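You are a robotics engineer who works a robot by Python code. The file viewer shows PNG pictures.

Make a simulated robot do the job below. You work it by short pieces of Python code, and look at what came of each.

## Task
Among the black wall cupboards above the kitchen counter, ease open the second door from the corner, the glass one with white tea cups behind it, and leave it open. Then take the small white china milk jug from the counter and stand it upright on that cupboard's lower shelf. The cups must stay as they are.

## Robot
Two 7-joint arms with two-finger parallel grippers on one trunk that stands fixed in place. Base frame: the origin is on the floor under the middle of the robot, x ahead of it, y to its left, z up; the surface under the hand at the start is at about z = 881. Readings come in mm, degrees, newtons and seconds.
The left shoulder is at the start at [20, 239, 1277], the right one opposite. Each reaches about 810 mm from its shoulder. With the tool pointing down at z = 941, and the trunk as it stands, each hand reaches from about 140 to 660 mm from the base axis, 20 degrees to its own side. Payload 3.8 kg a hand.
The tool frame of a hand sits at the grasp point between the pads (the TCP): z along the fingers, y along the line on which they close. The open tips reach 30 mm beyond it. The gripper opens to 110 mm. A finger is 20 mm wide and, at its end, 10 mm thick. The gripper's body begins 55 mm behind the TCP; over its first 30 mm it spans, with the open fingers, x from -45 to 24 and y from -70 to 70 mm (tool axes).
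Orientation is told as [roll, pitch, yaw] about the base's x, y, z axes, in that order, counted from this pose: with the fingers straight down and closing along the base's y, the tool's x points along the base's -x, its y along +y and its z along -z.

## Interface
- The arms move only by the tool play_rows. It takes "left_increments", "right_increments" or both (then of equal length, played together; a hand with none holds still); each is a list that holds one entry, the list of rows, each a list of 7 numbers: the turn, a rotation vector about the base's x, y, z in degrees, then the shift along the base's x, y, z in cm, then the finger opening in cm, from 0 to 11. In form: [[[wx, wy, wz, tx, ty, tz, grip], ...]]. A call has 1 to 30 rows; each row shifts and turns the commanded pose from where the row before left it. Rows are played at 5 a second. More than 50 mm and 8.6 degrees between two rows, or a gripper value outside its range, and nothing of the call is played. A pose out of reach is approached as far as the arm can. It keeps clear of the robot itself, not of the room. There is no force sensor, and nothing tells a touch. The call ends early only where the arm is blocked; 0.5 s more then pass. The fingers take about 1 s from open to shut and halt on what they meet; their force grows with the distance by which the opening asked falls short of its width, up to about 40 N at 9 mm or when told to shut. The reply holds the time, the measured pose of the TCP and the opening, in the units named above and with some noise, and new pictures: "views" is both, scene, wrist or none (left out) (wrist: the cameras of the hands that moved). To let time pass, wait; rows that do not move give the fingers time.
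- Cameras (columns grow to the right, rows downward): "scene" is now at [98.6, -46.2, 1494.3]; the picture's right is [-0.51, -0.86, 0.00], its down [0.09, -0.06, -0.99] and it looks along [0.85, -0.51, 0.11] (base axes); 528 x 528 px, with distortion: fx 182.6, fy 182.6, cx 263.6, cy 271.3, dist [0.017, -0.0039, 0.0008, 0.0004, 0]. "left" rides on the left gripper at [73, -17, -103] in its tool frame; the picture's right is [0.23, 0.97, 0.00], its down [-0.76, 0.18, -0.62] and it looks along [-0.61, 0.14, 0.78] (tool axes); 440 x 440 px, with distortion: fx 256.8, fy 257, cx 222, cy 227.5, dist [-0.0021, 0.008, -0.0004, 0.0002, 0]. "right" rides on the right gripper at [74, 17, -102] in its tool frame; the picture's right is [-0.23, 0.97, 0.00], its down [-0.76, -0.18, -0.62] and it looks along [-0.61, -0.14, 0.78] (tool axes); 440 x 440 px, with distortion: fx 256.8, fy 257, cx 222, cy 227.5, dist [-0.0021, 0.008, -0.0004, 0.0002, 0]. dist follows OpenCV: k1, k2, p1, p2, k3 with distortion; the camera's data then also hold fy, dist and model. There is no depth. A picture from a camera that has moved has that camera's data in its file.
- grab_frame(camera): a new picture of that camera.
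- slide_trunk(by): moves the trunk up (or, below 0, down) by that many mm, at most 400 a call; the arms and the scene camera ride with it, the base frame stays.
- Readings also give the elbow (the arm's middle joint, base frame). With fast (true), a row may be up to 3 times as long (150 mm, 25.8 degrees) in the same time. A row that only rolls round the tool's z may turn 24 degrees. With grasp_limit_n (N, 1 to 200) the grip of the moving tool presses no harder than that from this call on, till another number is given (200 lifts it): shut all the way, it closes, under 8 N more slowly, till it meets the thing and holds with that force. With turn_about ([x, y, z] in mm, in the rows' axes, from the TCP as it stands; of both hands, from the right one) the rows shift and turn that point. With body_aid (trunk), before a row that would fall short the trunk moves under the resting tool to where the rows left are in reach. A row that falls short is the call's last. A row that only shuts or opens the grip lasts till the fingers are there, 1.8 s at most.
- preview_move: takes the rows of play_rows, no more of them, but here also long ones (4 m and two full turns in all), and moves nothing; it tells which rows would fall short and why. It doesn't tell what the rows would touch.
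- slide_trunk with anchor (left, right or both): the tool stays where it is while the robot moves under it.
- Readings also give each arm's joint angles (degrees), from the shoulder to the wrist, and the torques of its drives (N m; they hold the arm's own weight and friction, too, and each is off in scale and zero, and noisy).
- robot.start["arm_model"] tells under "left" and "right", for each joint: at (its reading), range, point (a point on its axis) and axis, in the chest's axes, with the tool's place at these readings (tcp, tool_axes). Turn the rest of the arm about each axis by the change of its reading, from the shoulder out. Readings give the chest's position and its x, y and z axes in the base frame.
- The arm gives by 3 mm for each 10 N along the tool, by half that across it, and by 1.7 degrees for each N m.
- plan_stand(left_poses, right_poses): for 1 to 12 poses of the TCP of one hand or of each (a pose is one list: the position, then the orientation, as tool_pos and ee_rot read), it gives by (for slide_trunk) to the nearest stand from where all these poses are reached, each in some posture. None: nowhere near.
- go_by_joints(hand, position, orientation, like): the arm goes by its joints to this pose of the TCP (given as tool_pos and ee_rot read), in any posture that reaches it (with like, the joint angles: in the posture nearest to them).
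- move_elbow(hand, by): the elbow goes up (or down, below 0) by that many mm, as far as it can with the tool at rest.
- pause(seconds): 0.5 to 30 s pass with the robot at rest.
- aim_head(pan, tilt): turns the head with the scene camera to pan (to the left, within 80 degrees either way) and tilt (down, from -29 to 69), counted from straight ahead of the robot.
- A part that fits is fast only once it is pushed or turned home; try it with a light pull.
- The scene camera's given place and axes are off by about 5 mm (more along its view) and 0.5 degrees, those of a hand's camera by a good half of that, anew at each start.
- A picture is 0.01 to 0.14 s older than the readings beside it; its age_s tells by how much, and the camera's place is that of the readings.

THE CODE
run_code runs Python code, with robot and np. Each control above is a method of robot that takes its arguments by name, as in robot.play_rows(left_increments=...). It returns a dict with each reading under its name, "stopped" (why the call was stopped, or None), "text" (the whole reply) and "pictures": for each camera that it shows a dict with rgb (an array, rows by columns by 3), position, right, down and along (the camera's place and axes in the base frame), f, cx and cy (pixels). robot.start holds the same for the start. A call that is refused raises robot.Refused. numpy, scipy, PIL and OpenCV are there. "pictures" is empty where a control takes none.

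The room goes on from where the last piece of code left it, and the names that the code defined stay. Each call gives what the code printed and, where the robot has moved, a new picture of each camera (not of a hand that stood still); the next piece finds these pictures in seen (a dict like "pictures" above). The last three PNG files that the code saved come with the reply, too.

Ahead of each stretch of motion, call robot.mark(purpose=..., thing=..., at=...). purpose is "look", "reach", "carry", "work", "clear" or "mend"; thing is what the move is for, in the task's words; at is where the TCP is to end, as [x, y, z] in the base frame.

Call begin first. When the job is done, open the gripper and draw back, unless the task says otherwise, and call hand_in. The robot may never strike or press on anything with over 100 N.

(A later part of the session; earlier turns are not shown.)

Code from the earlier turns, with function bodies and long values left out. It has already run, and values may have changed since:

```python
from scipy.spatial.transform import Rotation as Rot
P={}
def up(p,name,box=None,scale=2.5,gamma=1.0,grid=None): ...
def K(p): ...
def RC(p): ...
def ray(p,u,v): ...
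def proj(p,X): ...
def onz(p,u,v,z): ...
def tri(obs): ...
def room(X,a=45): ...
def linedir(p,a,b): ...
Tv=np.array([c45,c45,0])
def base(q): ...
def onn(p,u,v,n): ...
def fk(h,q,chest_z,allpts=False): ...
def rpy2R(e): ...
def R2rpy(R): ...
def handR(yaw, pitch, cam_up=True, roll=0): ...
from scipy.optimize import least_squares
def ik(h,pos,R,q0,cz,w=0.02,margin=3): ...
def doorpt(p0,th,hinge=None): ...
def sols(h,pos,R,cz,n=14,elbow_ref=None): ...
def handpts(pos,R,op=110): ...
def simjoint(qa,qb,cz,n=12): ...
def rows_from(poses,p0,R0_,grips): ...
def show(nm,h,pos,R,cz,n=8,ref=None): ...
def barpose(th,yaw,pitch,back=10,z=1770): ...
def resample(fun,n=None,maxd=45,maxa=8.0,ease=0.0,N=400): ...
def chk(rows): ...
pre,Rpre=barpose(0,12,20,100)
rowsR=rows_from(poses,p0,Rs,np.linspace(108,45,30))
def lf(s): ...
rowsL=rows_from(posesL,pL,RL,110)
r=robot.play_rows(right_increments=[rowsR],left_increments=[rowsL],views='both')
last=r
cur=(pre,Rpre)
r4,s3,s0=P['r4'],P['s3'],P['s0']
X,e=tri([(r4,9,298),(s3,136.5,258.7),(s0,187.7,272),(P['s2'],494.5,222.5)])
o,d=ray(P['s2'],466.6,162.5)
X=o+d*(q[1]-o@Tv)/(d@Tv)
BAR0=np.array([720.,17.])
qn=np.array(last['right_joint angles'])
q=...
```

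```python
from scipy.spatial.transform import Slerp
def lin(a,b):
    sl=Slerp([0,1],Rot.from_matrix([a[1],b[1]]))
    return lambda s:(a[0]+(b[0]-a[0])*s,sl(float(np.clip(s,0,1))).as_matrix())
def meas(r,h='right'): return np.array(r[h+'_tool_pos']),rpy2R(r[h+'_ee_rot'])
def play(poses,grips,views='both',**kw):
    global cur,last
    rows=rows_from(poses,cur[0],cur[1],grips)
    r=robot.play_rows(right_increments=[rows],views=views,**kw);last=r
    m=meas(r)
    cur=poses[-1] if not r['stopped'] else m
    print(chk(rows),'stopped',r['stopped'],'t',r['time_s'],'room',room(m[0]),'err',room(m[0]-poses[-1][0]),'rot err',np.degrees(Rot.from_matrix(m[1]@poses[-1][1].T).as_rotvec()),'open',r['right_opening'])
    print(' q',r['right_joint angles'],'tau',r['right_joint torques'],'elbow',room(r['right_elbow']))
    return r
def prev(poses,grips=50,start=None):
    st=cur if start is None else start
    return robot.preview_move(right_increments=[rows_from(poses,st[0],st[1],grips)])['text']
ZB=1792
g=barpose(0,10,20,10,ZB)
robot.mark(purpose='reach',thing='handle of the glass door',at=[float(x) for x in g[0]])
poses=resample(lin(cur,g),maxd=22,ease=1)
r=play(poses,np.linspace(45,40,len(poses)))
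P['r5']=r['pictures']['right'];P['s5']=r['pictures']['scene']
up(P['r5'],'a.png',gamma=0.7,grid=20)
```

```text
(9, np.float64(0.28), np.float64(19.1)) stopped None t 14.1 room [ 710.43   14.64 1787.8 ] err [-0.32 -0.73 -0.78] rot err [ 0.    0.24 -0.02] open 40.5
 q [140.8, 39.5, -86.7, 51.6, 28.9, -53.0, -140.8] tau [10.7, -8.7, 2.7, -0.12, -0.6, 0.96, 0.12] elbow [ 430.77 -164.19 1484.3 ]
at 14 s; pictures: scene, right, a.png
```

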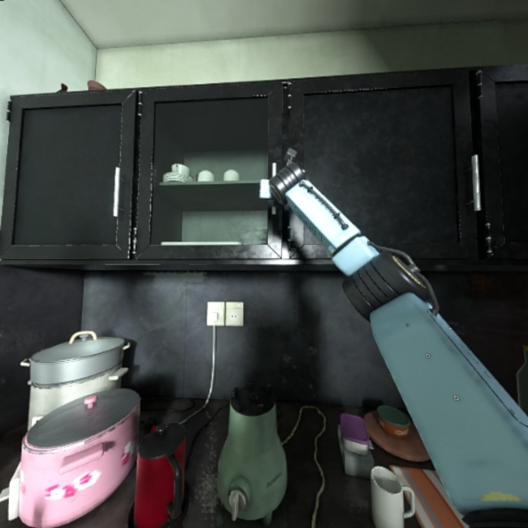

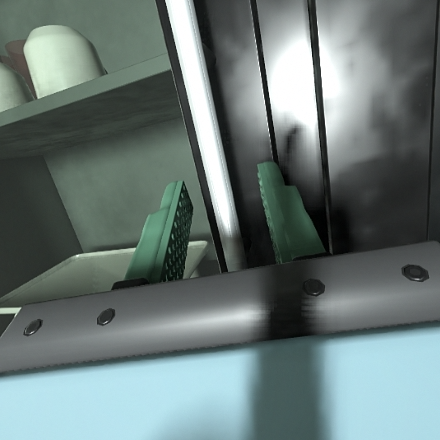

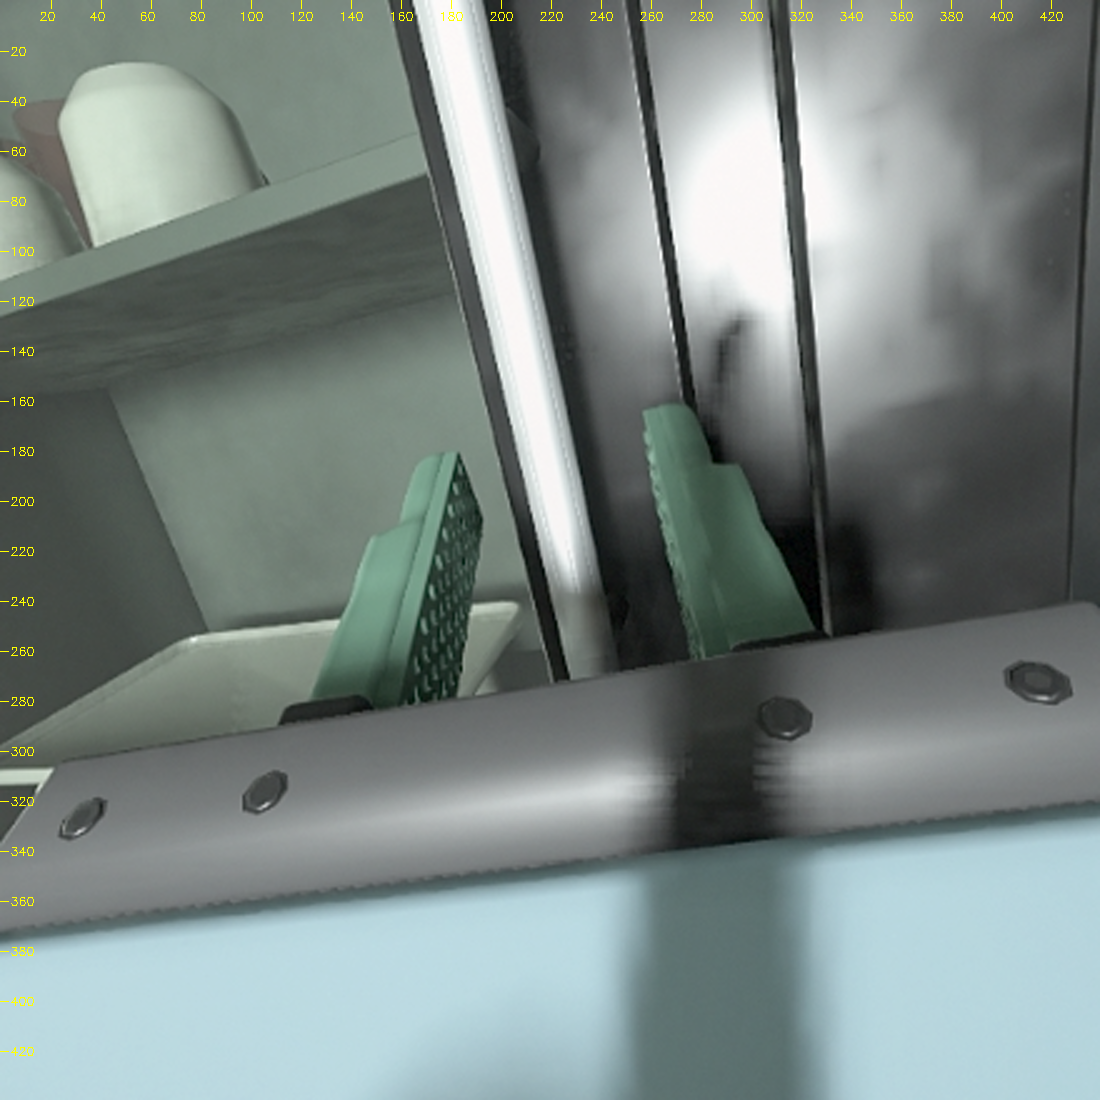

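```python
r5=P['r5']
def planint(a,b):
    (o1,d1),(o2,d2)=ray(*a),ray(*b);o1,d1,o2,d2=[room(x)[:2] for x in(o1,d1,o2,d2)]
    s=np.linalg.solve(np.array([d1,-d2]).T,o2-o1);return o1+s[0]*d1
def prof(p,v,u0,u1): return p['rgb'][v,u0:u1].mean(1)
def dark(p,v,u0,u1):
    a=prof(p,v,u0,u1);i=np.argmin(a);w=np.clip(np.median(a)-a,0,None)**2;return u0+(w*np.arange(len(a))).sum()/w.sum()
print('seam far',planint((r4,dark(r4,100,345,358),100),(r5,dark(r5,100,426,439),100)))
print('seam mid',planint((r4,dark(r4,100,286,300),100),(r5,dark(r5,100,308,326),100)))
for p,v,u0,u1 in[(r4,20,198,230),(r5,20,160,205),(r4,120,220,250),(r5,120,190,230)]:
    a=prof(p,v,u0,u1);idx=np.where(a>140)[0];ua,ub=u0+idx[0]-.5,u0+idx[-1]+.5
    da,db=[room(ray(p,u,v)[1]) for u in(ua,ub)]
    aa,ab=np.arctan2(da[1],da[0]),np.arctan2(db[1],db[0]);o=room(p['position'])
    dist=np.linalg.norm(BAR0-o[:2]);print(ua,ub,'ang',np.degrees(aa-ab),'dia at assumed',dist*(aa-ab),'t at 720',o[1]+(720-o[0])*np.tan((aa+ab)/2))
X,e=tri([(r4,114,18),(r5,55,25.5),(s3,230.7,169)]);print(room(X),e)
print('shelf edge',onn(r4,150,60,830),onn(r5,130,80,830))
```

```text
seam far [750.79 -88.9 ]
seam mid [752.77 -39.09]
206.5 220.5 ang 2.526132884012962 dia at assumed 11.487130370344078 t at 720 16.677510136480706
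169.5 194.5 ang 4.509734783050871 dia at assumed 10.514039466385062 t at 720 15.665031139135898
226.5 238.5 ang 2.4129163471625383 dia at assumed 10.972298736937018 t at 720 16.550302516253744
192.5 215.5 ang 4.627920521286627 dia at assumed 10.78957884418722 t at 720 15.617783693189644
[ 874.44  203.33 1975.37] [1.3, 1.4, 2.1]
shelf edge [ 830.    139.62 1893.37] [ 830.    110.04 1891.27]
at 14 s; pictures: none, as the robot has not moved
```

```python
HINGE=np.array([748.,525.]);BAR0=np.array([720.,17.])
w=np.r_[0.15,0.25,0.4,0.55,0.7,0.85,np.ones(15),0.8,0.55,0.3];ths=45*np.cumsum(w)/w.sum()
poses=[barpose(th,10+5*th/45,20,10,ZB) for th in ths]
txt=prev(poses,0);print(txt)
assert txt.startswith('every')
robot.mark(purpose='work',thing='glass cupboard door',at=[float(x) for x in poses[-1][0]])
r=play([cur],0,views='none',grasp_limit_n=25)
assert 6<r['right_opening']<16
r=play(poses,0)
P['r6']=r['pictures']['right'];P['s6']=r['pictures']['scene']
up(P['r6'],'a.png',gamma=0.7,grid=20)
up(P['s6'],'b.png',gamma=0.6,grid=20)
```

```text
every row is in reach
(1, np.float64(0.0), np.float64(0.0)) stopped None t 15.4 room [ 710.43   15.2  1787.8 ] err [-0.32 -0.17 -0.78] rot err [ 0.12  0.28 -0.11] open 11.6
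 q [140.7, 39.5, -86.7, 51.6, 28.8, -53.0, -140.7] tau [11.34, -8.62, 3.0, 0.01, -0.64, 0.87, -0.05] elbow [ 430.77 -164.19 1484.3 ]
(24, np.float64(0.26), np.float64(20.4)) stopped None t 20.6 room [ 357.51  183.99 1787.7 ] err [-2.4   0.83 -0.88] rot err [ 0.05  0.09 -0.6 ] open 11.6
 q [151.7, 12.0, -84.9, 72.9, 31.7, -97.6, -123.3] tau [7.9, 1.11, 3.13, -4.12, -1.08, 1.43, 0.04] elbow [ 313.74  -73.75 1560.1 ]
at 21 s; pictures: scene, right, a.png, b.png
```

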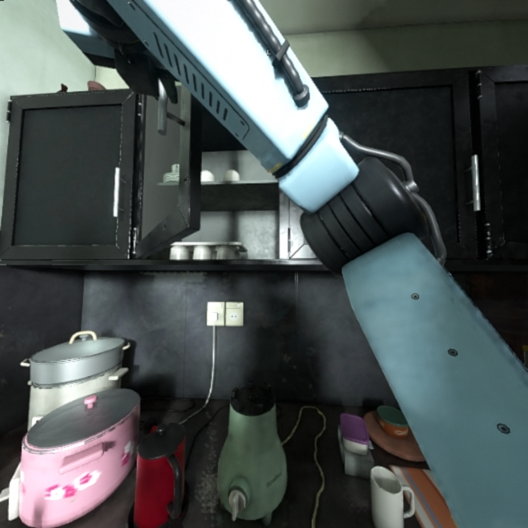

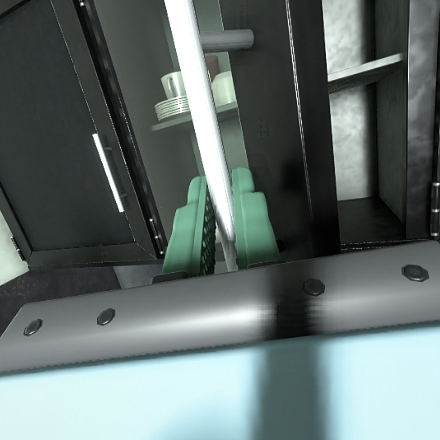

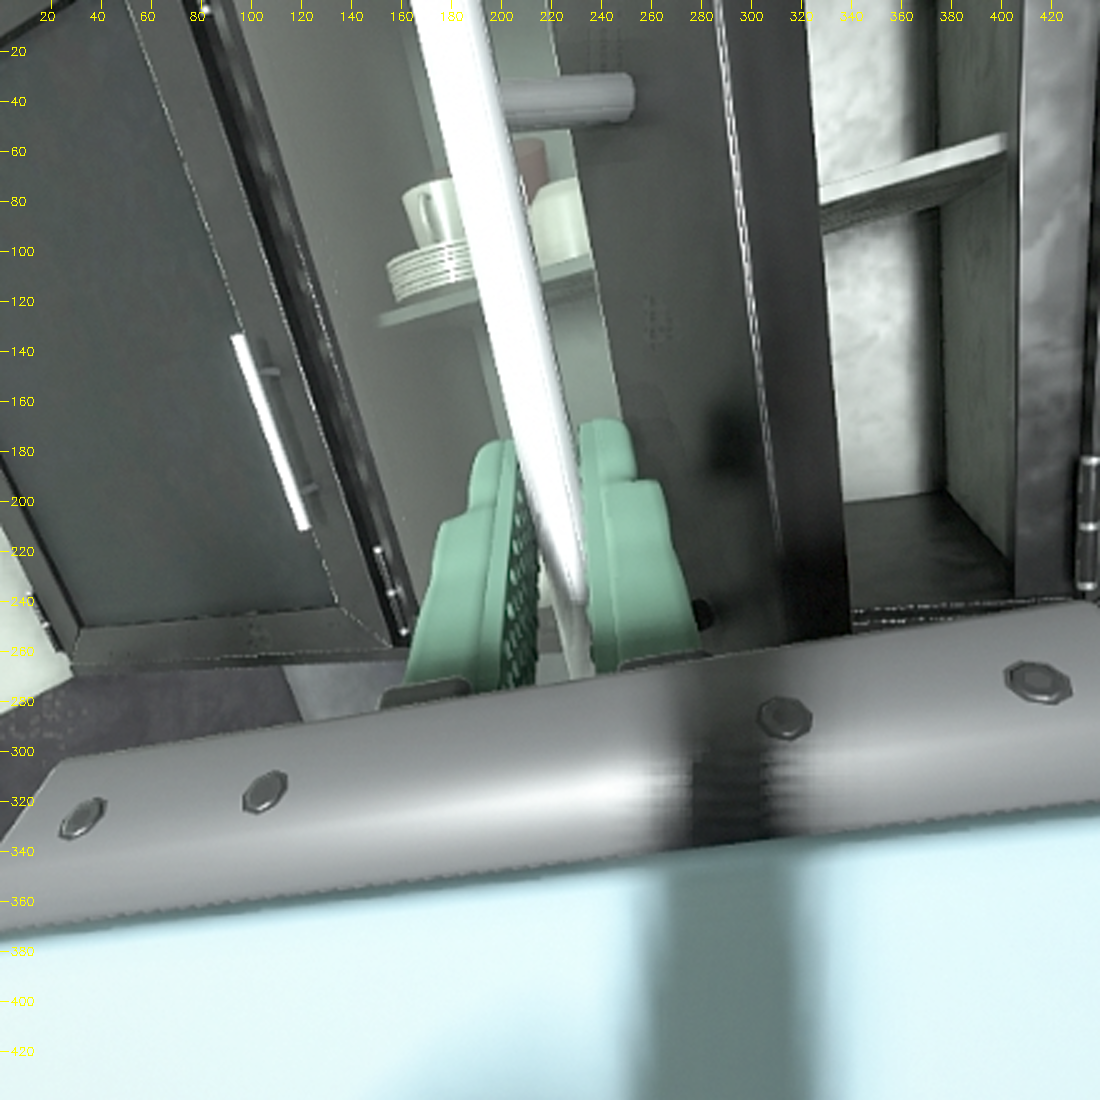

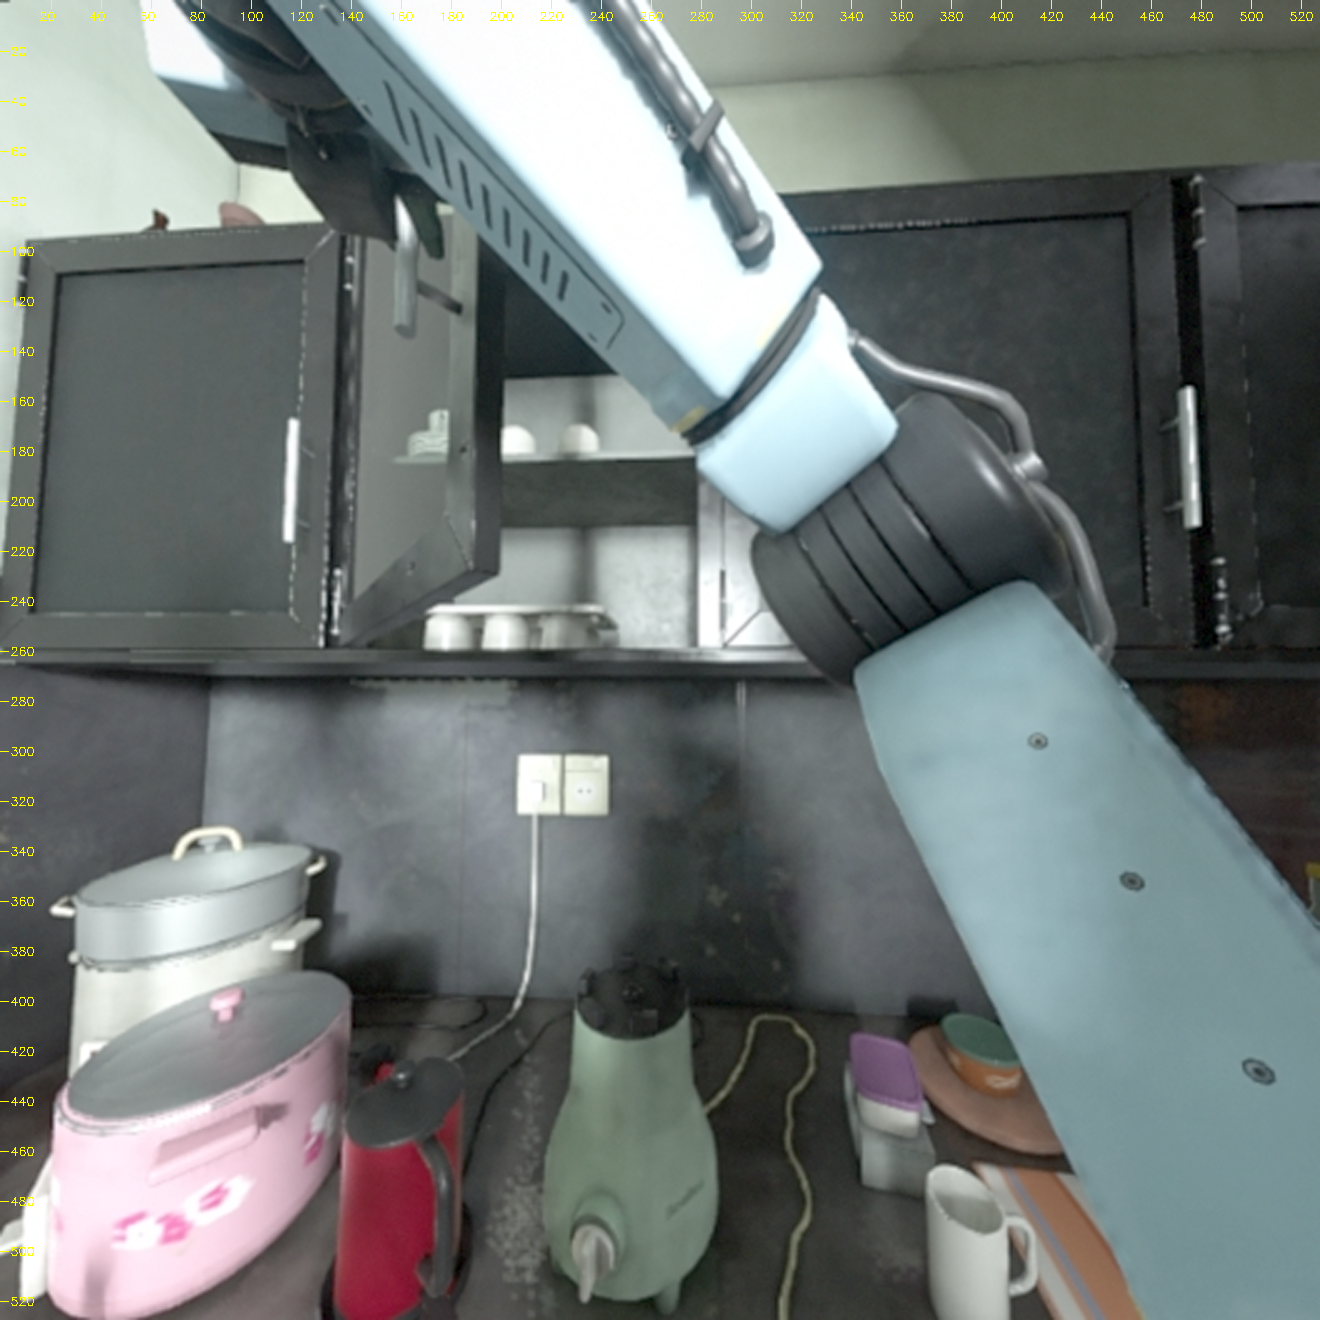

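```python
r6,s6=P['r6'],P['s6']
print('outer corner',planint((r6,300,130),(s6,190.5,200)),'inner',planint((r6,332,130),(s6,199.5,200)))
print('model',doorpt((753,-9),45),doorpt((773,-9),45),doorpt(BAR0,45))
print('proj outer',proj(s6,base([*doorpt((753,-9),45),1571])),proj(r6,base([*doorpt((753,-9),45),1830])),'inner',proj(s6,base([*doorpt((773,-9),45),1571])),proj(r6,base([*doorpt((773,-9),45),1830])))
from scipy.interpolate import PchipInterpolator, CubicSpline
def spline(wps,kind=PchipInterpolator,ts=None):
    # wps rows: n,t,z,yaw,pitch
    W=np.array(wps,float)
    if ts is None:
        d=np.maximum(np.linalg.norm(np.diff(W[:,:3],axis=0),axis=1),3*np.linalg.norm(np.diff(W[:,3:5],axis=0),axis=1));ts=np.r_[0,np.cumsum(d)]
    ts=np.array(ts,float)/ts[-1];f=kind(ts,W)
    def fun(s):
        v=f(s);return base(v[:3]),handR(v[3],v[4])
    return fun
def handcloud(op):
    L=[]
    for sg in(-1,1):
        for z,th in[(30,10),(18,10),(6,18),(-15,20),(-35,24),(-55,26)]:
            for x in(-10,10):
                L+=[[x,sg*op/2,z],[x,sg*(op/2+th),z]]
    for y in np.linspace(-75,75,16):
        L+=[[-45,y,-55],[24,y,-55],[-45,y,-120]]
    L+=[[95,y,-85] for y in(0,17,35)]
    return np.array(L,float)
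def doorclear(pose,op,th):
    Q=room(pose[0]+handcloud(op)@pose[1].T)[:,:2]
    Q=np.array([doorpt(x,-th) for x in Q])
    dx=np.maximum(753-Q[:,0],Q[:,0]-773);dy=np.maximum(-9-Q[:,1],Q[:,1]-525)
    d=np.where((dx>0)&(dy>0),np.hypot(dx,dy),np.maximum(dx,dy))
    return round(d.min(),1),round((np.linalg.norm(Q-BAR0,axis=1)-6).min(),1)
ZP=1690
def pushpose(th,yaw,gap=0):
    R=handR(yaw,20);tip=base([*doorpt((773+gap,16),th),ZP])
    # leading corner: lower edge of the left finger's tip
    cl=handcloud(0)[[0,1,24,25]];loc=cl[np.argmax(room(cl@R.T)[:,:2]@np.array([-np.cos(np.radians(th)),np.sin(np.radians(th))]))]
    off=R@loc;off[2]=0
    return tip-off,R
c=room(cur[0]);pp=room(pushpose(45,68,12)[0]);print(c,pp)
wps=[[*c,15,20],[c[0]-34,c[1]-10,c[2],15,20],[322,125,1775,27,20],[355,88,1730,48,20],[*pp,68,20]]
around=resample(spline(wps),maxd=24,maxa=6,ease=1)
gr=[24]*3+list(np.linspace(20,0,4))+[0]*(len(around)-7)
q=np.array(last['right_joint angles'])
for ps,g_ in zip(around,gr):
    q,e1,e2=ik('right',*ps,q,1277.6);_,_,pts=fk('right',q,1277.6,True)
    print(np.round(room(ps[0])),g_,doorclear(ps,g_,45),np.round(q).astype(int),round(e1),np.round(pts[5]))
w=np.r_[0.3,0.5,0.75,np.ones(13),0.85,0.7,0.55,0.4,0.25,0.12];u=np.cumsum(w)/w.sum()
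push=[pushpose(43.7+(86-43.7)*x,68+8*x) for x in u]
for ps,x in list(zip(push,u))[::3]:
    q,e1,e2=ik('right',*ps,q,1277.6);_,_,pts=fk('right',q,1277.6,True)
    print(np.round(room(ps[0])),doorclear(ps,0,43.7+42.3*x),np.round(q).astype(int),round(e1),np.round(pts[5]))
print(prev(around+push[1::2][:30-len(around)-1]+[push[-1]],0))
```

```text
outer corner [366.04 141.28] inner [368.21 128.63]
model [373.94 143.87] [388.08 129.73] [368.99 185.59]
proj outer [[190.72 226.91]] [[292.05 105.79]] inner [[203.47 229.42]] [[324.75  99.48]]
[ 359.91  183.16 1788.58] [ 411.68  105.86 1690.  ]
[ 352.  183. 1789.] 24 (np.float64(8.2), np.float64(4.8)) [ 152   12  -84   73   32  -98 -123] 0 [ 223.  -30. 1724.]
[ 335.  179. 1789.] 24 (np.float64(17.5), np.float64(3.8)) [ 153   11  -84   74   33 -100 -123] 0 [ 209.  -21. 1724.]
[ 324.  162. 1787.] 24 (np.float64(14.7), np.float64(12.5)) [ 154   13  -82   78   34 -101 -123] 0 [ 186.  -30. 1722.]
[ 322.  140. 1781.] 20.0 (np.float64(17.9), np.float64(23.0)) [ 154   19  -79   86   37 -101 -123] 0 [ 163.  -60. 1716.]
[ 322.  123. 1774.] 13.333333333333332 (np.float64(24.1), np.float64(36.8)) [ 153   24  -75   92   40  -99 -122] 0 [ 144.  -89. 1709.]
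[ 327.  108. 1763.] 6.666666666666666 (np.float64(26.7), np.float64(47.5)) [ 151   29  -72   98   43  -96 -121] 0 [ 133. -120. 1698.]
[ 337.   97. 1750.] 0.0 (np.float64(26.8), np.float64(56.6)) [ 149   35  -69  104   46  -93 -121] 0 [ 129. -152. 1685.]
[ 349.   89. 1736.] 0 (np.float64(24.8), np.float64(61.1)) [ 145   41  -66  108   48  -87 -121] 0 [ 131. -184. 1671.]
[ 361.   88. 1724.] 0 (np.float64(18.1), np.float64(60.8)) [ 142   45  -64  111   51  -81 -121] 0 [ 140. -211. 1659.]
[ 375.   90. 1713.] 0 (np.float64(8.8), np.float64(59.7)) [ 138   50  -62  113   53  -74 -122] 0 [ 154. -237. 1648.]
[ 392.   95. 1701.] 0 (np.float64(8.5), np.float64(58.8)) [ 133   54  -60  113   56  -65 -123] 0 [ 174. -263. 1636.]
[ 406.  102. 1693.] 0 (np.float64(11.3), np.float64(58.7)) [ 130   56  -60  113   58  -59 -125] 0 [ 192. -280. 1628.]
[ 412.  106. 1690.] 0 (np.float64(12.0), np.float64(59.0)) [ 128   57  -60  112   59  -56 -126] 0 [ 202. -286. 1625.]
[ 407.  111. 1690.] (np.float64(0.0), np.float64(47.0)) [ 128   56  -60  112   58  -57 -125] 0 [ 202. -280. 1625.]
[ 373.  145. 1690.] (np.float64(0.0), np.float64(47.0)) [ 129   49  -61  113   53  -60 -119] 0 [ 203. -234. 1625.]
[ 333.  195. 1690.] (np.float64(0.0), np.float64(47.0)) [ 130   39  -63  111   46  -63 -114] 0 [ 212. -174. 1625.]
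[ 299.  250. 1690.] (np.float64(-0.0), np.float64(47.0)) [ 129   29  -65  105   40  -63 -110] 0 [ 229. -116. 1625.]
[ 273.  309. 1690.] (np.float64(-0.0), np.float64(47.0)) [ 129   20  -68   97   35  -61 -108] 0 [ 254.  -59. 1625.]
[ 254.  370. 1690.] (np.float64(-0.0), np.float64(47.0)) [ 128   10  -70   85   31  -56 -107] 0 [ 287.   -6. 1625.]
[ 246.  415. 1690.] (np.float64(-0.0), np.float64(47.0)) [ 127    3  -71   75   29  -51 -108] 0 [ 314.   28. 1625.]
[ 244.  431. 1690.] (np.float64(-0.0), np.float64(47.0)) [ 127    1  -72   71   28  -49 -108] 0 [ 325.   41. 1625.]
every row is in reach
at 21 s; pictures: scene
```

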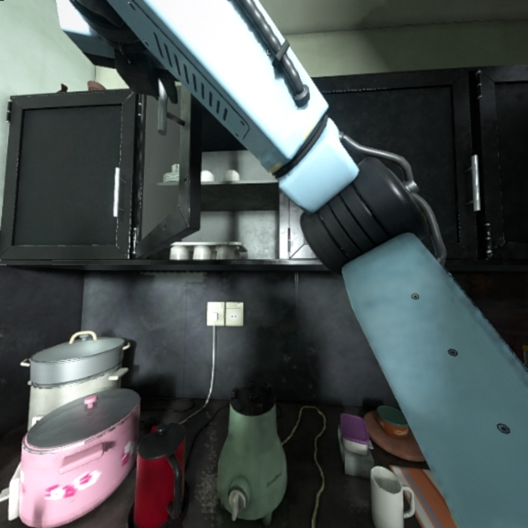

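```python
pp=room(pushpose(45,68,18)[0])
wps=[[*c,15,20],[c[0]-36,c[1]-10,c[2],15,20],[319,122,1778,27,20],[355,76,1730,48,20],[*pp,68,20]]
around=resample(spline(wps),maxd=26,maxa=6,ease=1)
gr=[24]*3+list(np.linspace(20,0,4))+[0]*(len(around)-7)
print([doorclear(ps,g_,45)[0] for ps,g_ in zip(around,gr)])
assert prev(around,0).startswith('every')
robot.mark(purpose='clear',thing='handle of the glass door',at=[float(x) for x in around[2][0]])
r=play([cur],24,views='none')
robot.mark(purpose='reach',thing='inner side of the glass door frame',at=[float(x) for x in around[-1][0]])
r=play(around,gr)
P['r7']=r['pictures']['right'];P['s7']=r['pictures']['scene']
up(P['r7'],'a.png',gamma=0.55,grid=20)
for th in(45,): print(proj(P['r7'],[base([*doorpt((773,tt),th),1700]) for tt in(-9,16,42)]))
```

```text
[np.float64(8.6), np.float64(18.8), np.float64(16.6), np.float64(21.8), np.float64(29.0), np.float64(33.0), np.float64(35.0), np.float64(33.2), np.float64(26.5), np.float64(18.4), np.float64(16.3), np.float64(17.9), np.float64(18.0)]
(1, np.float64(0.0), np.float64(0.0)) stopped None t 21.3 room [ 359.07  183.   1790.  ] err [-0.85 -0.16  1.42] rot err [ 0.1   0.17 -0.  ] open 23.9
 q [151.6, 12.3, -84.7, 73.1, 31.8, -97.2, -123.3] tau [8.36, 1.16, 2.88, -3.37, -0.81, 0.61, 0.07] elbow [ 315.86  -77.85 1562.8 ]
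(13, np.float64(5.68), np.float64(23.6)) stopped None t 24.2 room [ 414.93  103.24 1689.1 ] err [-0.99  1.62 -0.9 ] rot err [-0.09 -0.15 -0.22] open 0.4
 q [127.3, 56.9, -58.4, 112.4, 59.0, -56.1, -127.0] tau [7.8, -5.59, 3.14, -3.39, -0.73, 0.68, 0.1] elbow [ 467.33 -233.56 1407.7 ]
[[157.32 201.93]
 [182.77 190.78]
 [203.34 181.77]]
at 24 s; pictures: scene, right, a.png
```

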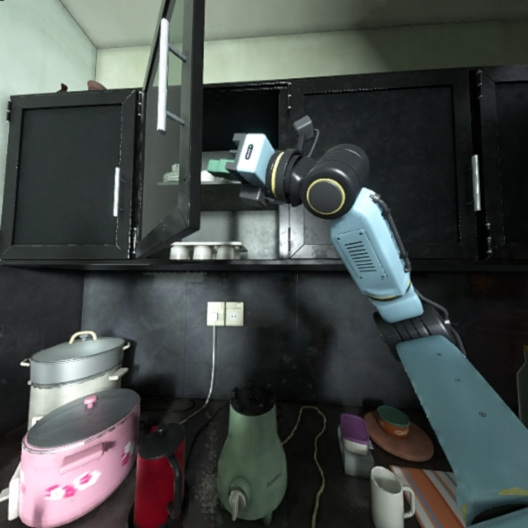

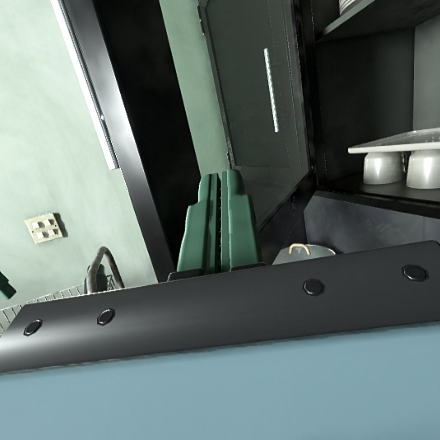

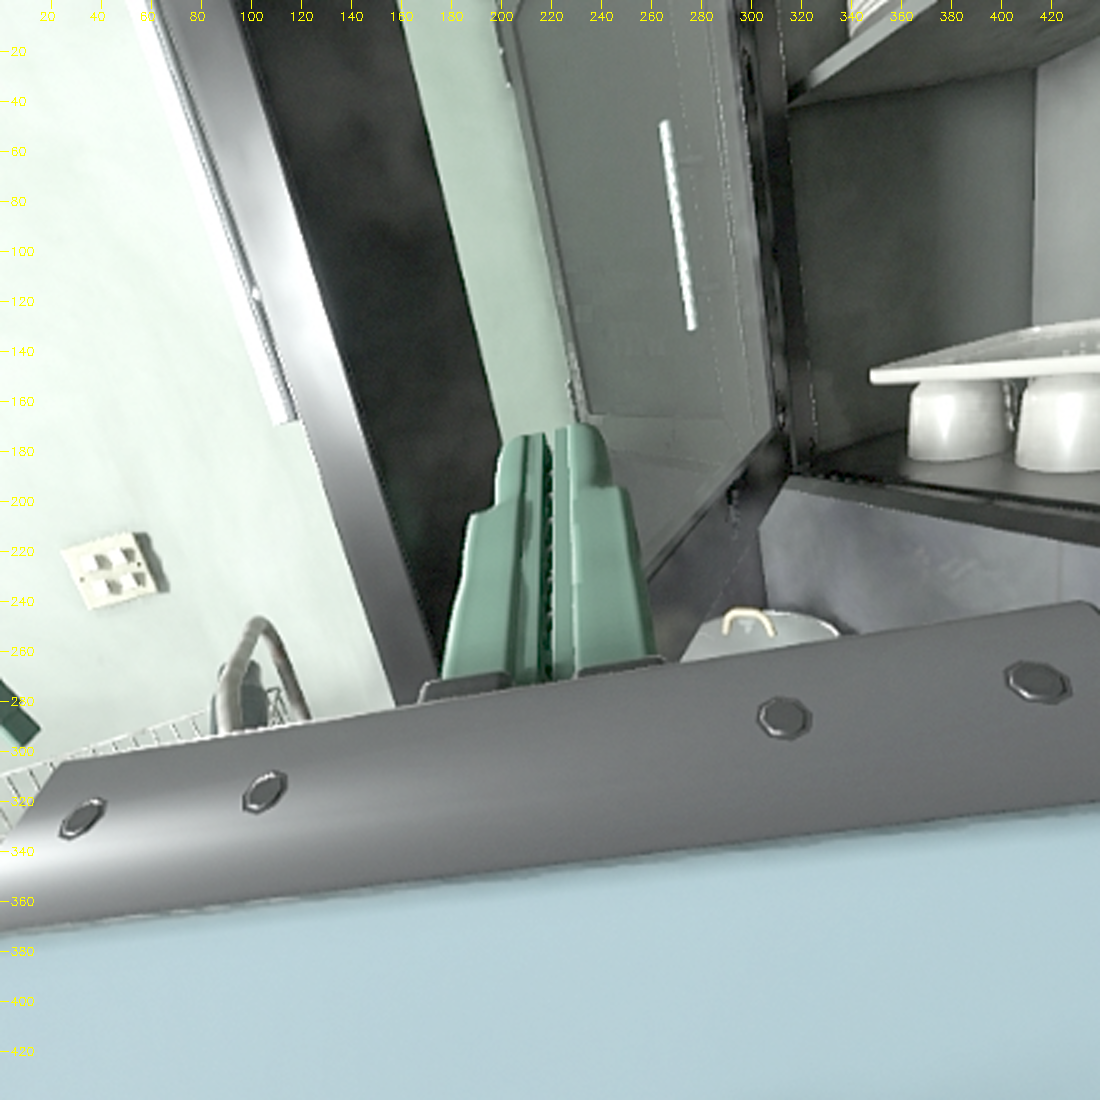

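```python
w=np.r_[0.35,0.45,0.5,0.7,0.9,np.ones(12),0.85,0.7,0.55,0.4,0.25,0.12];u=np.cumsum(w)/w.sum()
push=[pushpose(43+(86-43)*x,68+8*x) for x in u]
assert prev(push,0).startswith('every')
robot.mark(purpose='work',thing='glass cupboard door',at=[float(x) for x in push[-1][0]])
r=play(push,0)
P['r8']=r['pictures']['right'];P['s8']=r['pictures']['scene']
up(P['s8'],'a.png',gamma=0.6,grid=20)
```

```text
(23, np.float64(0.45), np.float64(21.5)) stopped None t 29.2 room [ 243.39  431.62 1691.2 ] err [-0.65  0.15  1.2 ] rot err [ 0.12  0.07 -0.18] open 0.4
 q [126.6, 0.4, -70.8, 70.6, 28.0, -49.4, -108.6] tau [13.33, 1.78, 5.21, -2.46, -0.82, 0.26, 0.1] elbow [ 342.45   39.95 1474.7 ]
at 29 s; pictures: scene, right, a.png
```

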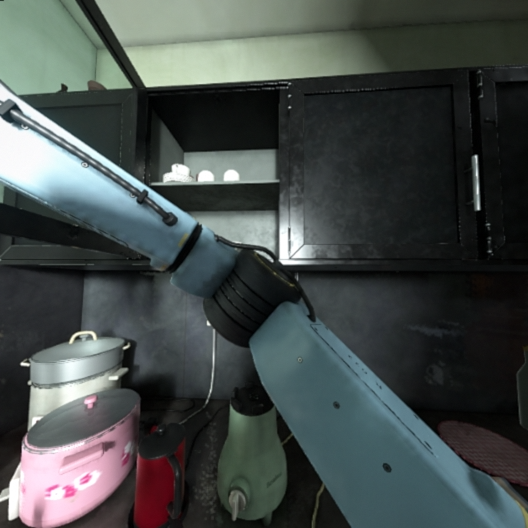

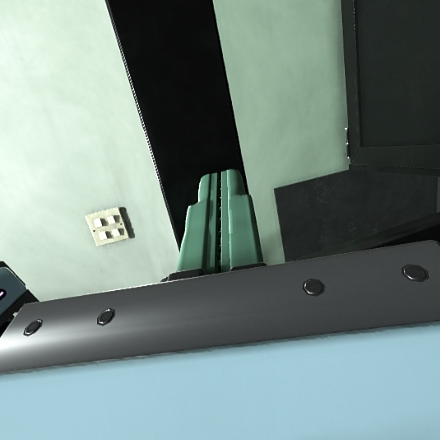

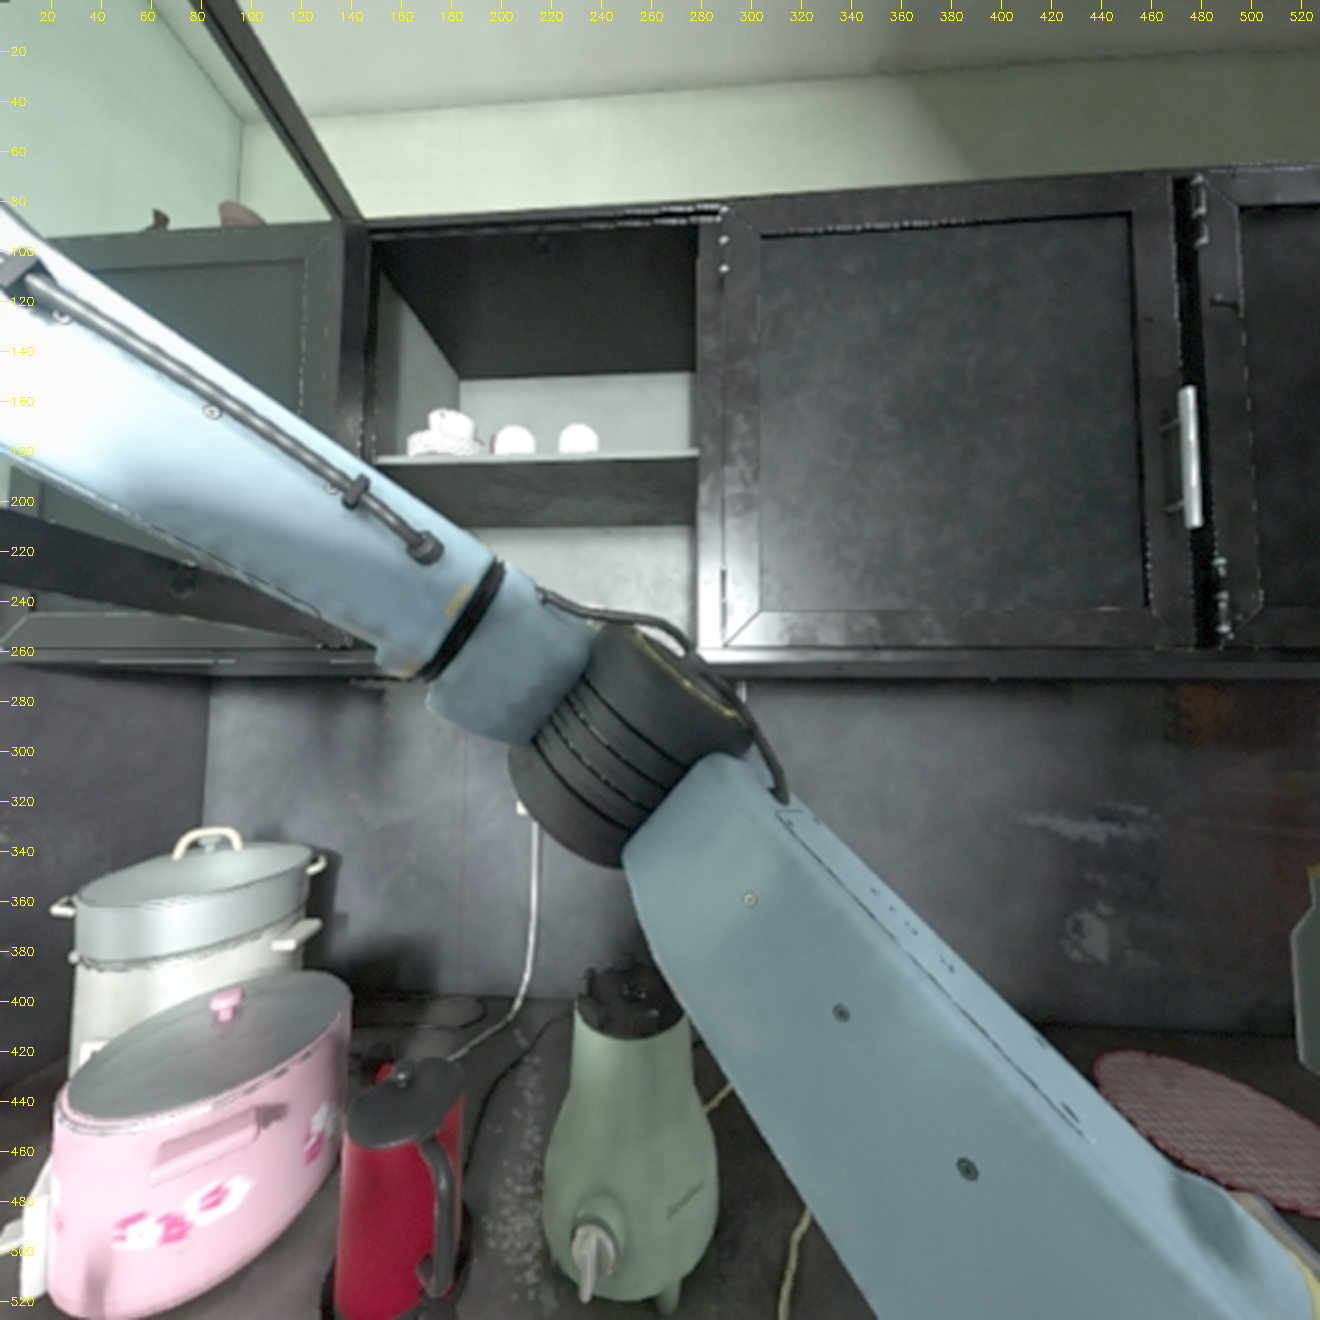

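```python
s1,s4,s7=P['s1'],P['s4'],P['s7']
X,e=tri([(P['r0'],65,28),(s1,260,317)]);print('plug',room(X),e)
X,e=tri([(P['r0'],168,107),(s1,208.5,313),(s7,235,518)]);print('knob',room(X),e)
X,e=tri([(s1,283.5,284.5),(s4,345,474.5)]);print('box corner',room(X),e)
for z in(960,970,980,990):
    pts=[room(onz(s4,u,v,z)) for u,v in[(371,473),(378,466),(390,470.5),(399,481),(401,488),(394,493),(384,489.5),(375,481)]]
    pts=np.array(pts);s=least_squares(lambda a:np.hypot(pts[:,0]-a[0],pts[:,1]-a[1])-a[2],[pts[:,0].mean(),pts[:,1].mean(),30]);print(z,s.x,s.fun, 'handle top',room(onz(s4,411,489,z-14)))
pts=np.array([room(onz(s1,u,v,881)) for u,v in[(296.3,300),(298,304),(301,305.8),(305,306.6),(309,305.8),(311.7,303)]]);print(pts)
s=least_squares(lambda a:np.hypot(pts[:,0]-a[0],pts[:,1]-a[1])-a[2],[pts[:,0].mean()+20,pts[:,1].mean(),30]);print(s.x)
print('rim s1 z980',[room(onz(s1,u,v,980)) for u,v in[(298.7,280),(305,275),(305,285)]])
up(s7,'a.png',box=(330,400,480,528),scale=8,gamma=0.8,grid=10)
up(s7,'b.png',box=(140,200,320,280),scale=8,gamma=0.6,grid=10)
up(r6,'c.png',box=(320,30,440,270),scale=5,gamma=0.5,grid=10)
```

```text
plug [560.76 -70.02 896.53] [1.9, 1.9]
knob [562.73 107.48 947.61] [4.7, 2.2, 3.8]
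box corner [ 679.55 -185.62  938.04] [2.9, 2.9]
960 [ 652.45 -279.08   33.32] [ 0.31 -0.01  0.55 -0.93  0.18  0.49  0.23 -0.82] handle top [ 644.24 -338.2   946.  ]
970 [ 642.13 -273.42   32.69] [ 0.3  -0.01  0.54 -0.92  0.17  0.48  0.23 -0.8 ] handle top [ 634.34 -331.6   956.  ]
980 [ 631.82 -267.77   32.06] [ 0.3  -0.01  0.53 -0.9   0.17  0.47  0.22 -0.78] handle top [ 624.44 -325.01  966.  ]
990 [ 621.51 -262.12   31.43] [ 0.29 -0.01  0.52 -0.88  0.17  0.46  0.22 -0.77] handle top [ 614.55 -318.42  976.  ]
[[ 637.18 -236.74  881.  ]
 [ 613.39 -236.12  881.  ]
 [ 601.5  -244.85  881.  ]
 [ 594.42 -259.34  881.  ]
 [ 595.86 -277.03  881.  ]
 [ 609.08 -294.1   881.  ]]
[ 625.53 -266.22   32.02]
rim s1 z980 [array([ 647.41, -239.6 ,  980.  ]), array([ 675.17, -276.35,  980.  ]), array([ 613.22, -253.04,  980.  ])]
at 29 s; pictures: a.png, b.png, c.png
```

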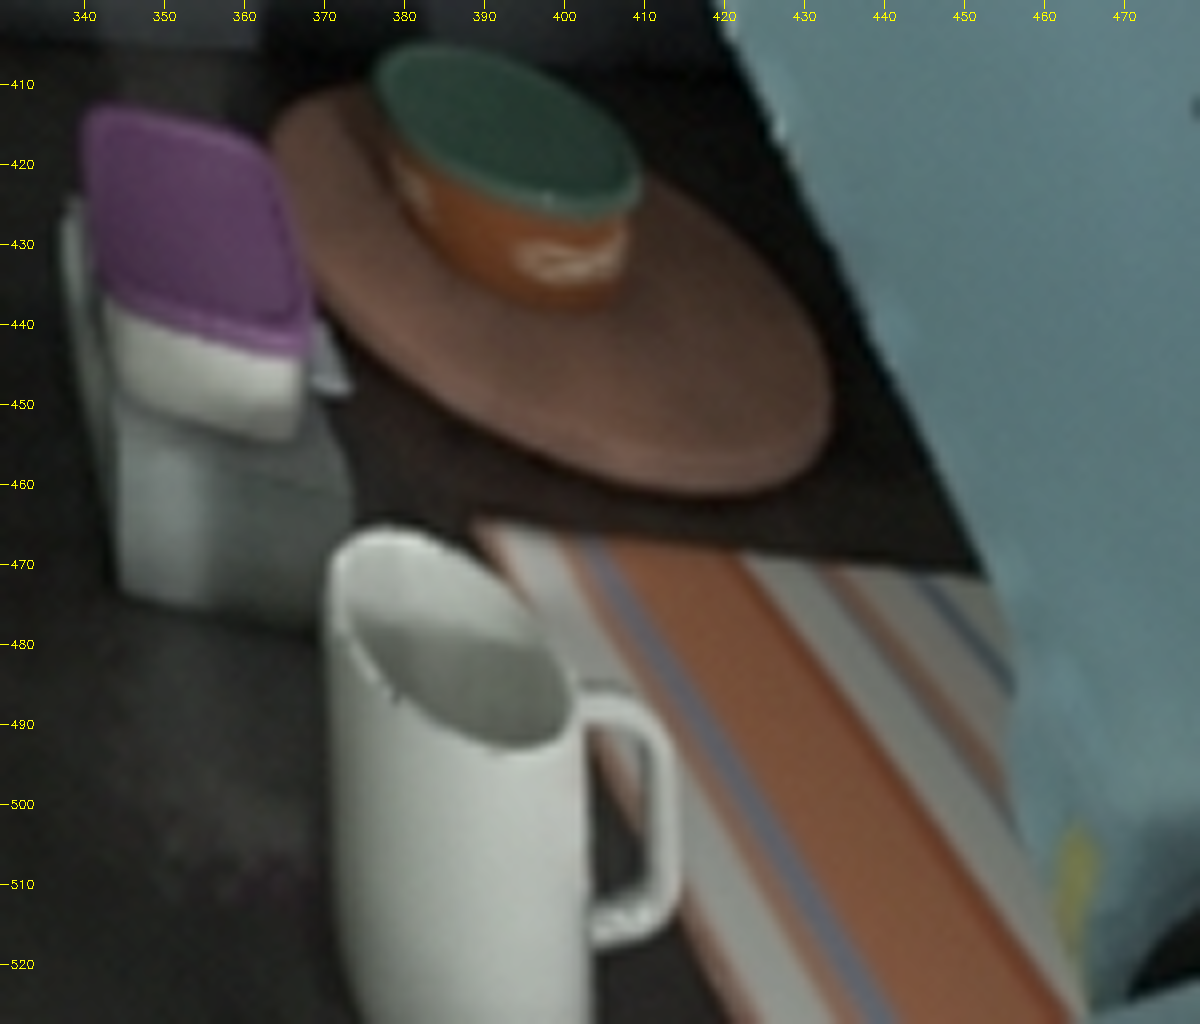

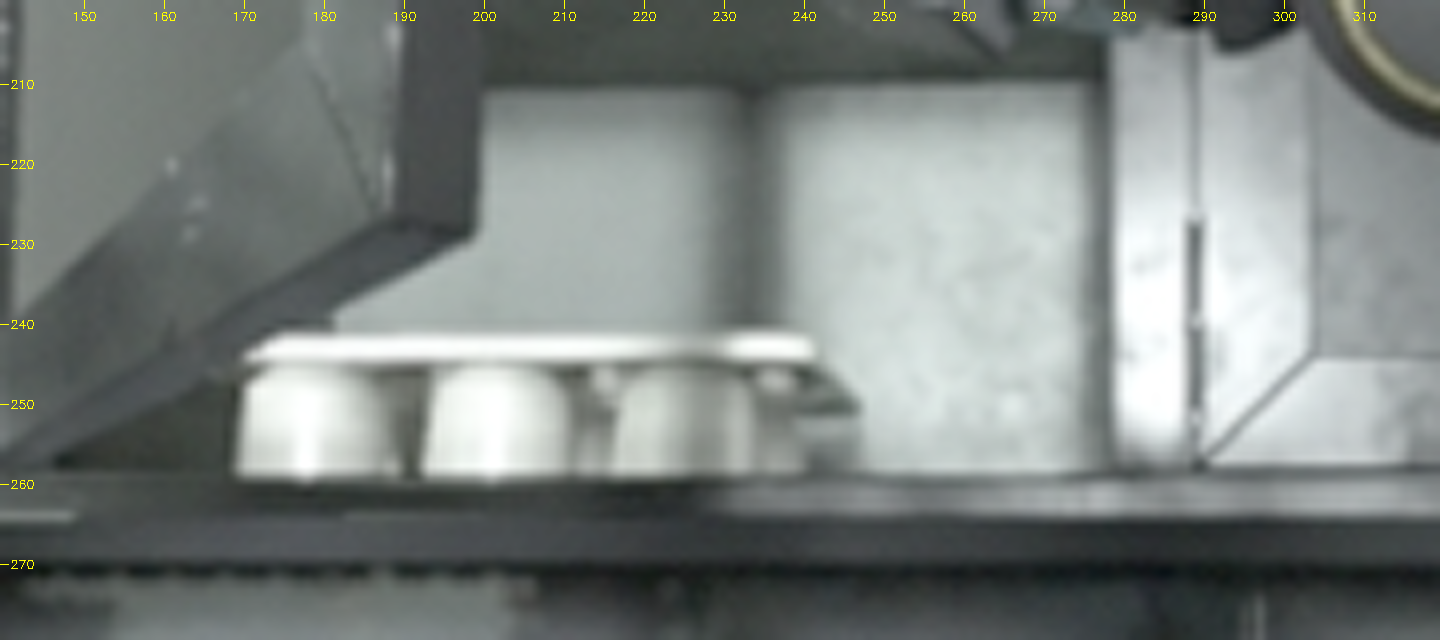

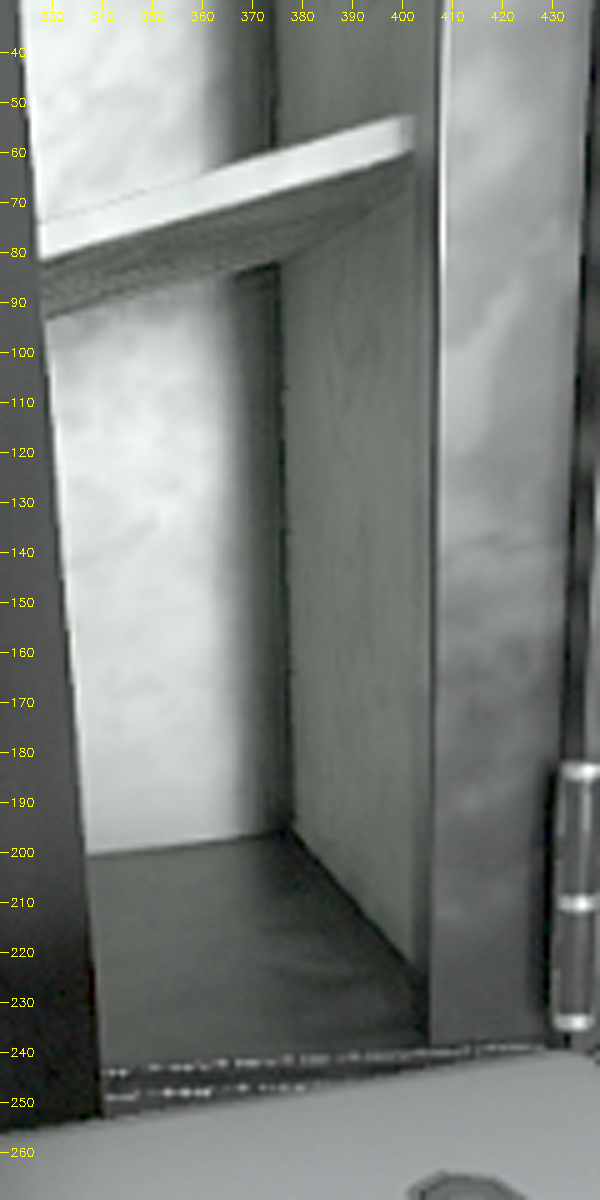

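```python
JUG=np.array([630.,-267.]);ZC=881
def jugpose(yaw,pitch,back,c=None,z=None):
    R=handR(yaw,pitch);return base([*(JUG if c is None else c),ZC+48 if z is None else z])-back*R[:,2],R
for yaw in(-50,-60,-70):
    for back in(8,110):
        show(f'{yaw} {back}','right',*jugpose(yaw,-20,back),1277.6,n=5,ref=[30,55,-80,100])
qn=np.array(last['right_joint angles'])
pre2=jugpose(-60,-20,110)
q2,e1,e2=ik('right',*pre2,np.array([40,55,-100,110,-20,-100,-60.]),1277.6);print(q2,e1,e2)
simjoint(qn,q2,1277.6,10)
```

```text
-50 8 [  23   77  -68  103   13 -104  -40] elbow [ 435. -339. 1192.] wrist base [ 273. -449.  997.]
-50 8 [  50   78 -100  103 -161  102  146] elbow [ 452. -323. 1212.] wrist base [ 273. -449.  997.]
-50 110 [ -13   33   -1  117  -39 -112  -92] elbow [ 287. -301. 1008.] wrist base [ 281. -353. 1032.]
-50 110 [  90   64 -143  117   39 -112  -15] elbow [ 493. -246. 1254.] wrist base [ 281. -353. 1032.]
-60 8 [  34   74  -76   97 -158  108  143] elbow [ 447. -319. 1186.] wrist base [ 305. -455.  997.]
-60 8 [  36   74  -79   97   23 -108  -37] elbow [ 448. -318. 1188.] wrist base [ 305. -455.  997.]
-60 8 [-10  48  -5  97 161 109 107] elbow [ 347. -328. 1059.] wrist base [ 305. -455.  997.]
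-60 110 [  89   61 -138  108   50 -112  -15] elbow [ 498. -226. 1251.] wrist base [ 330. -362. 1032.]
-60 110 [ -3  23   4 108 130 112  81] elbow [ 284. -235.  981.] wrist base [ 330. -362. 1032.]
-70 8 [  38   71  -76   90   29 -112  -36] elbow [ 453. -302. 1177.] wrist base [ 335. -466.  997.]
-70 8 [  39   71  -79   90 -150  112  145] elbow [ 455. -301. 1179.] wrist base [ 335. -466.  997.]
-70 8 [ -3  39   2  90 151 112 100] elbow [ 340. -285. 1026.] wrist base [ 335. -466.  997.]
-70 110 [  87   58 -133   97   59 -112  -16] elbow [ 501. -208. 1246.] wrist base [ 376. -379. 1032.]
-70 110 [  7  17   9  97 121 112  80] elbow [ 297. -176.  975.] wrist base [ 376. -379. 1032.]
[  88.52   61.14 -137.63  107.63   49.97 -112.    -14.73] 0.02278002981387176 0.008892472211153968
0.0 [ 243.  431. 1691.] dev 0 max n 331 wrist [ 199.  258. 1626.] elb [ 344.   43. 1478.]
0.1 [ 334.  440. 1622.] dev 87 max n 408 wrist [ 255.  271. 1584.] elb [ 378.   30. 1458.]
0.2 [ 421.  433. 1542.] dev 162 max n 493 wrist [ 311.  278. 1534.] elb [ 410.   14. 1436.]
0.3 [ 500.  407. 1453.] dev 222 max n 565 wrist [ 364.  276. 1476.] elb [ 438.   -6. 1411.]
0.4 [ 566.  362. 1359.] dev 260 max n 620 wrist [ 412.  265. 1411.] elb [ 461.  -29. 1385.]
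0.5 [ 616.  298. 1265.] dev 275 max n 654 wrist [ 452.  242. 1342.] elb [ 480.  -56. 1359.]
0.6 [ 647.  218. 1176.] dev 264 max n 688 wrist [ 484.  207. 1272.] elb [ 494.  -85. 1333.]
0.7 [ 658.  125. 1097.] dev 228 max n 713 wrist [ 504.  162. 1202.] elb [ 503. -118. 1308.]
0.8 [ 649.   24. 1034.] dev 169 max n 714 wrist [ 512.  107. 1137.] elb [ 507. -152. 1286.]
0.9 [621. -78. 990.] dev 91 max n 692 wrist [ 507.   45. 1079.] elb [ 505. -189. 1266.]
1.0 [ 578. -177.  967.] dev 0 max n 652 wrist [ 489.  -23. 1032.] elb [ 498. -226. 1251.]
at 29 s; pictures: none, as the robot has not moved
```

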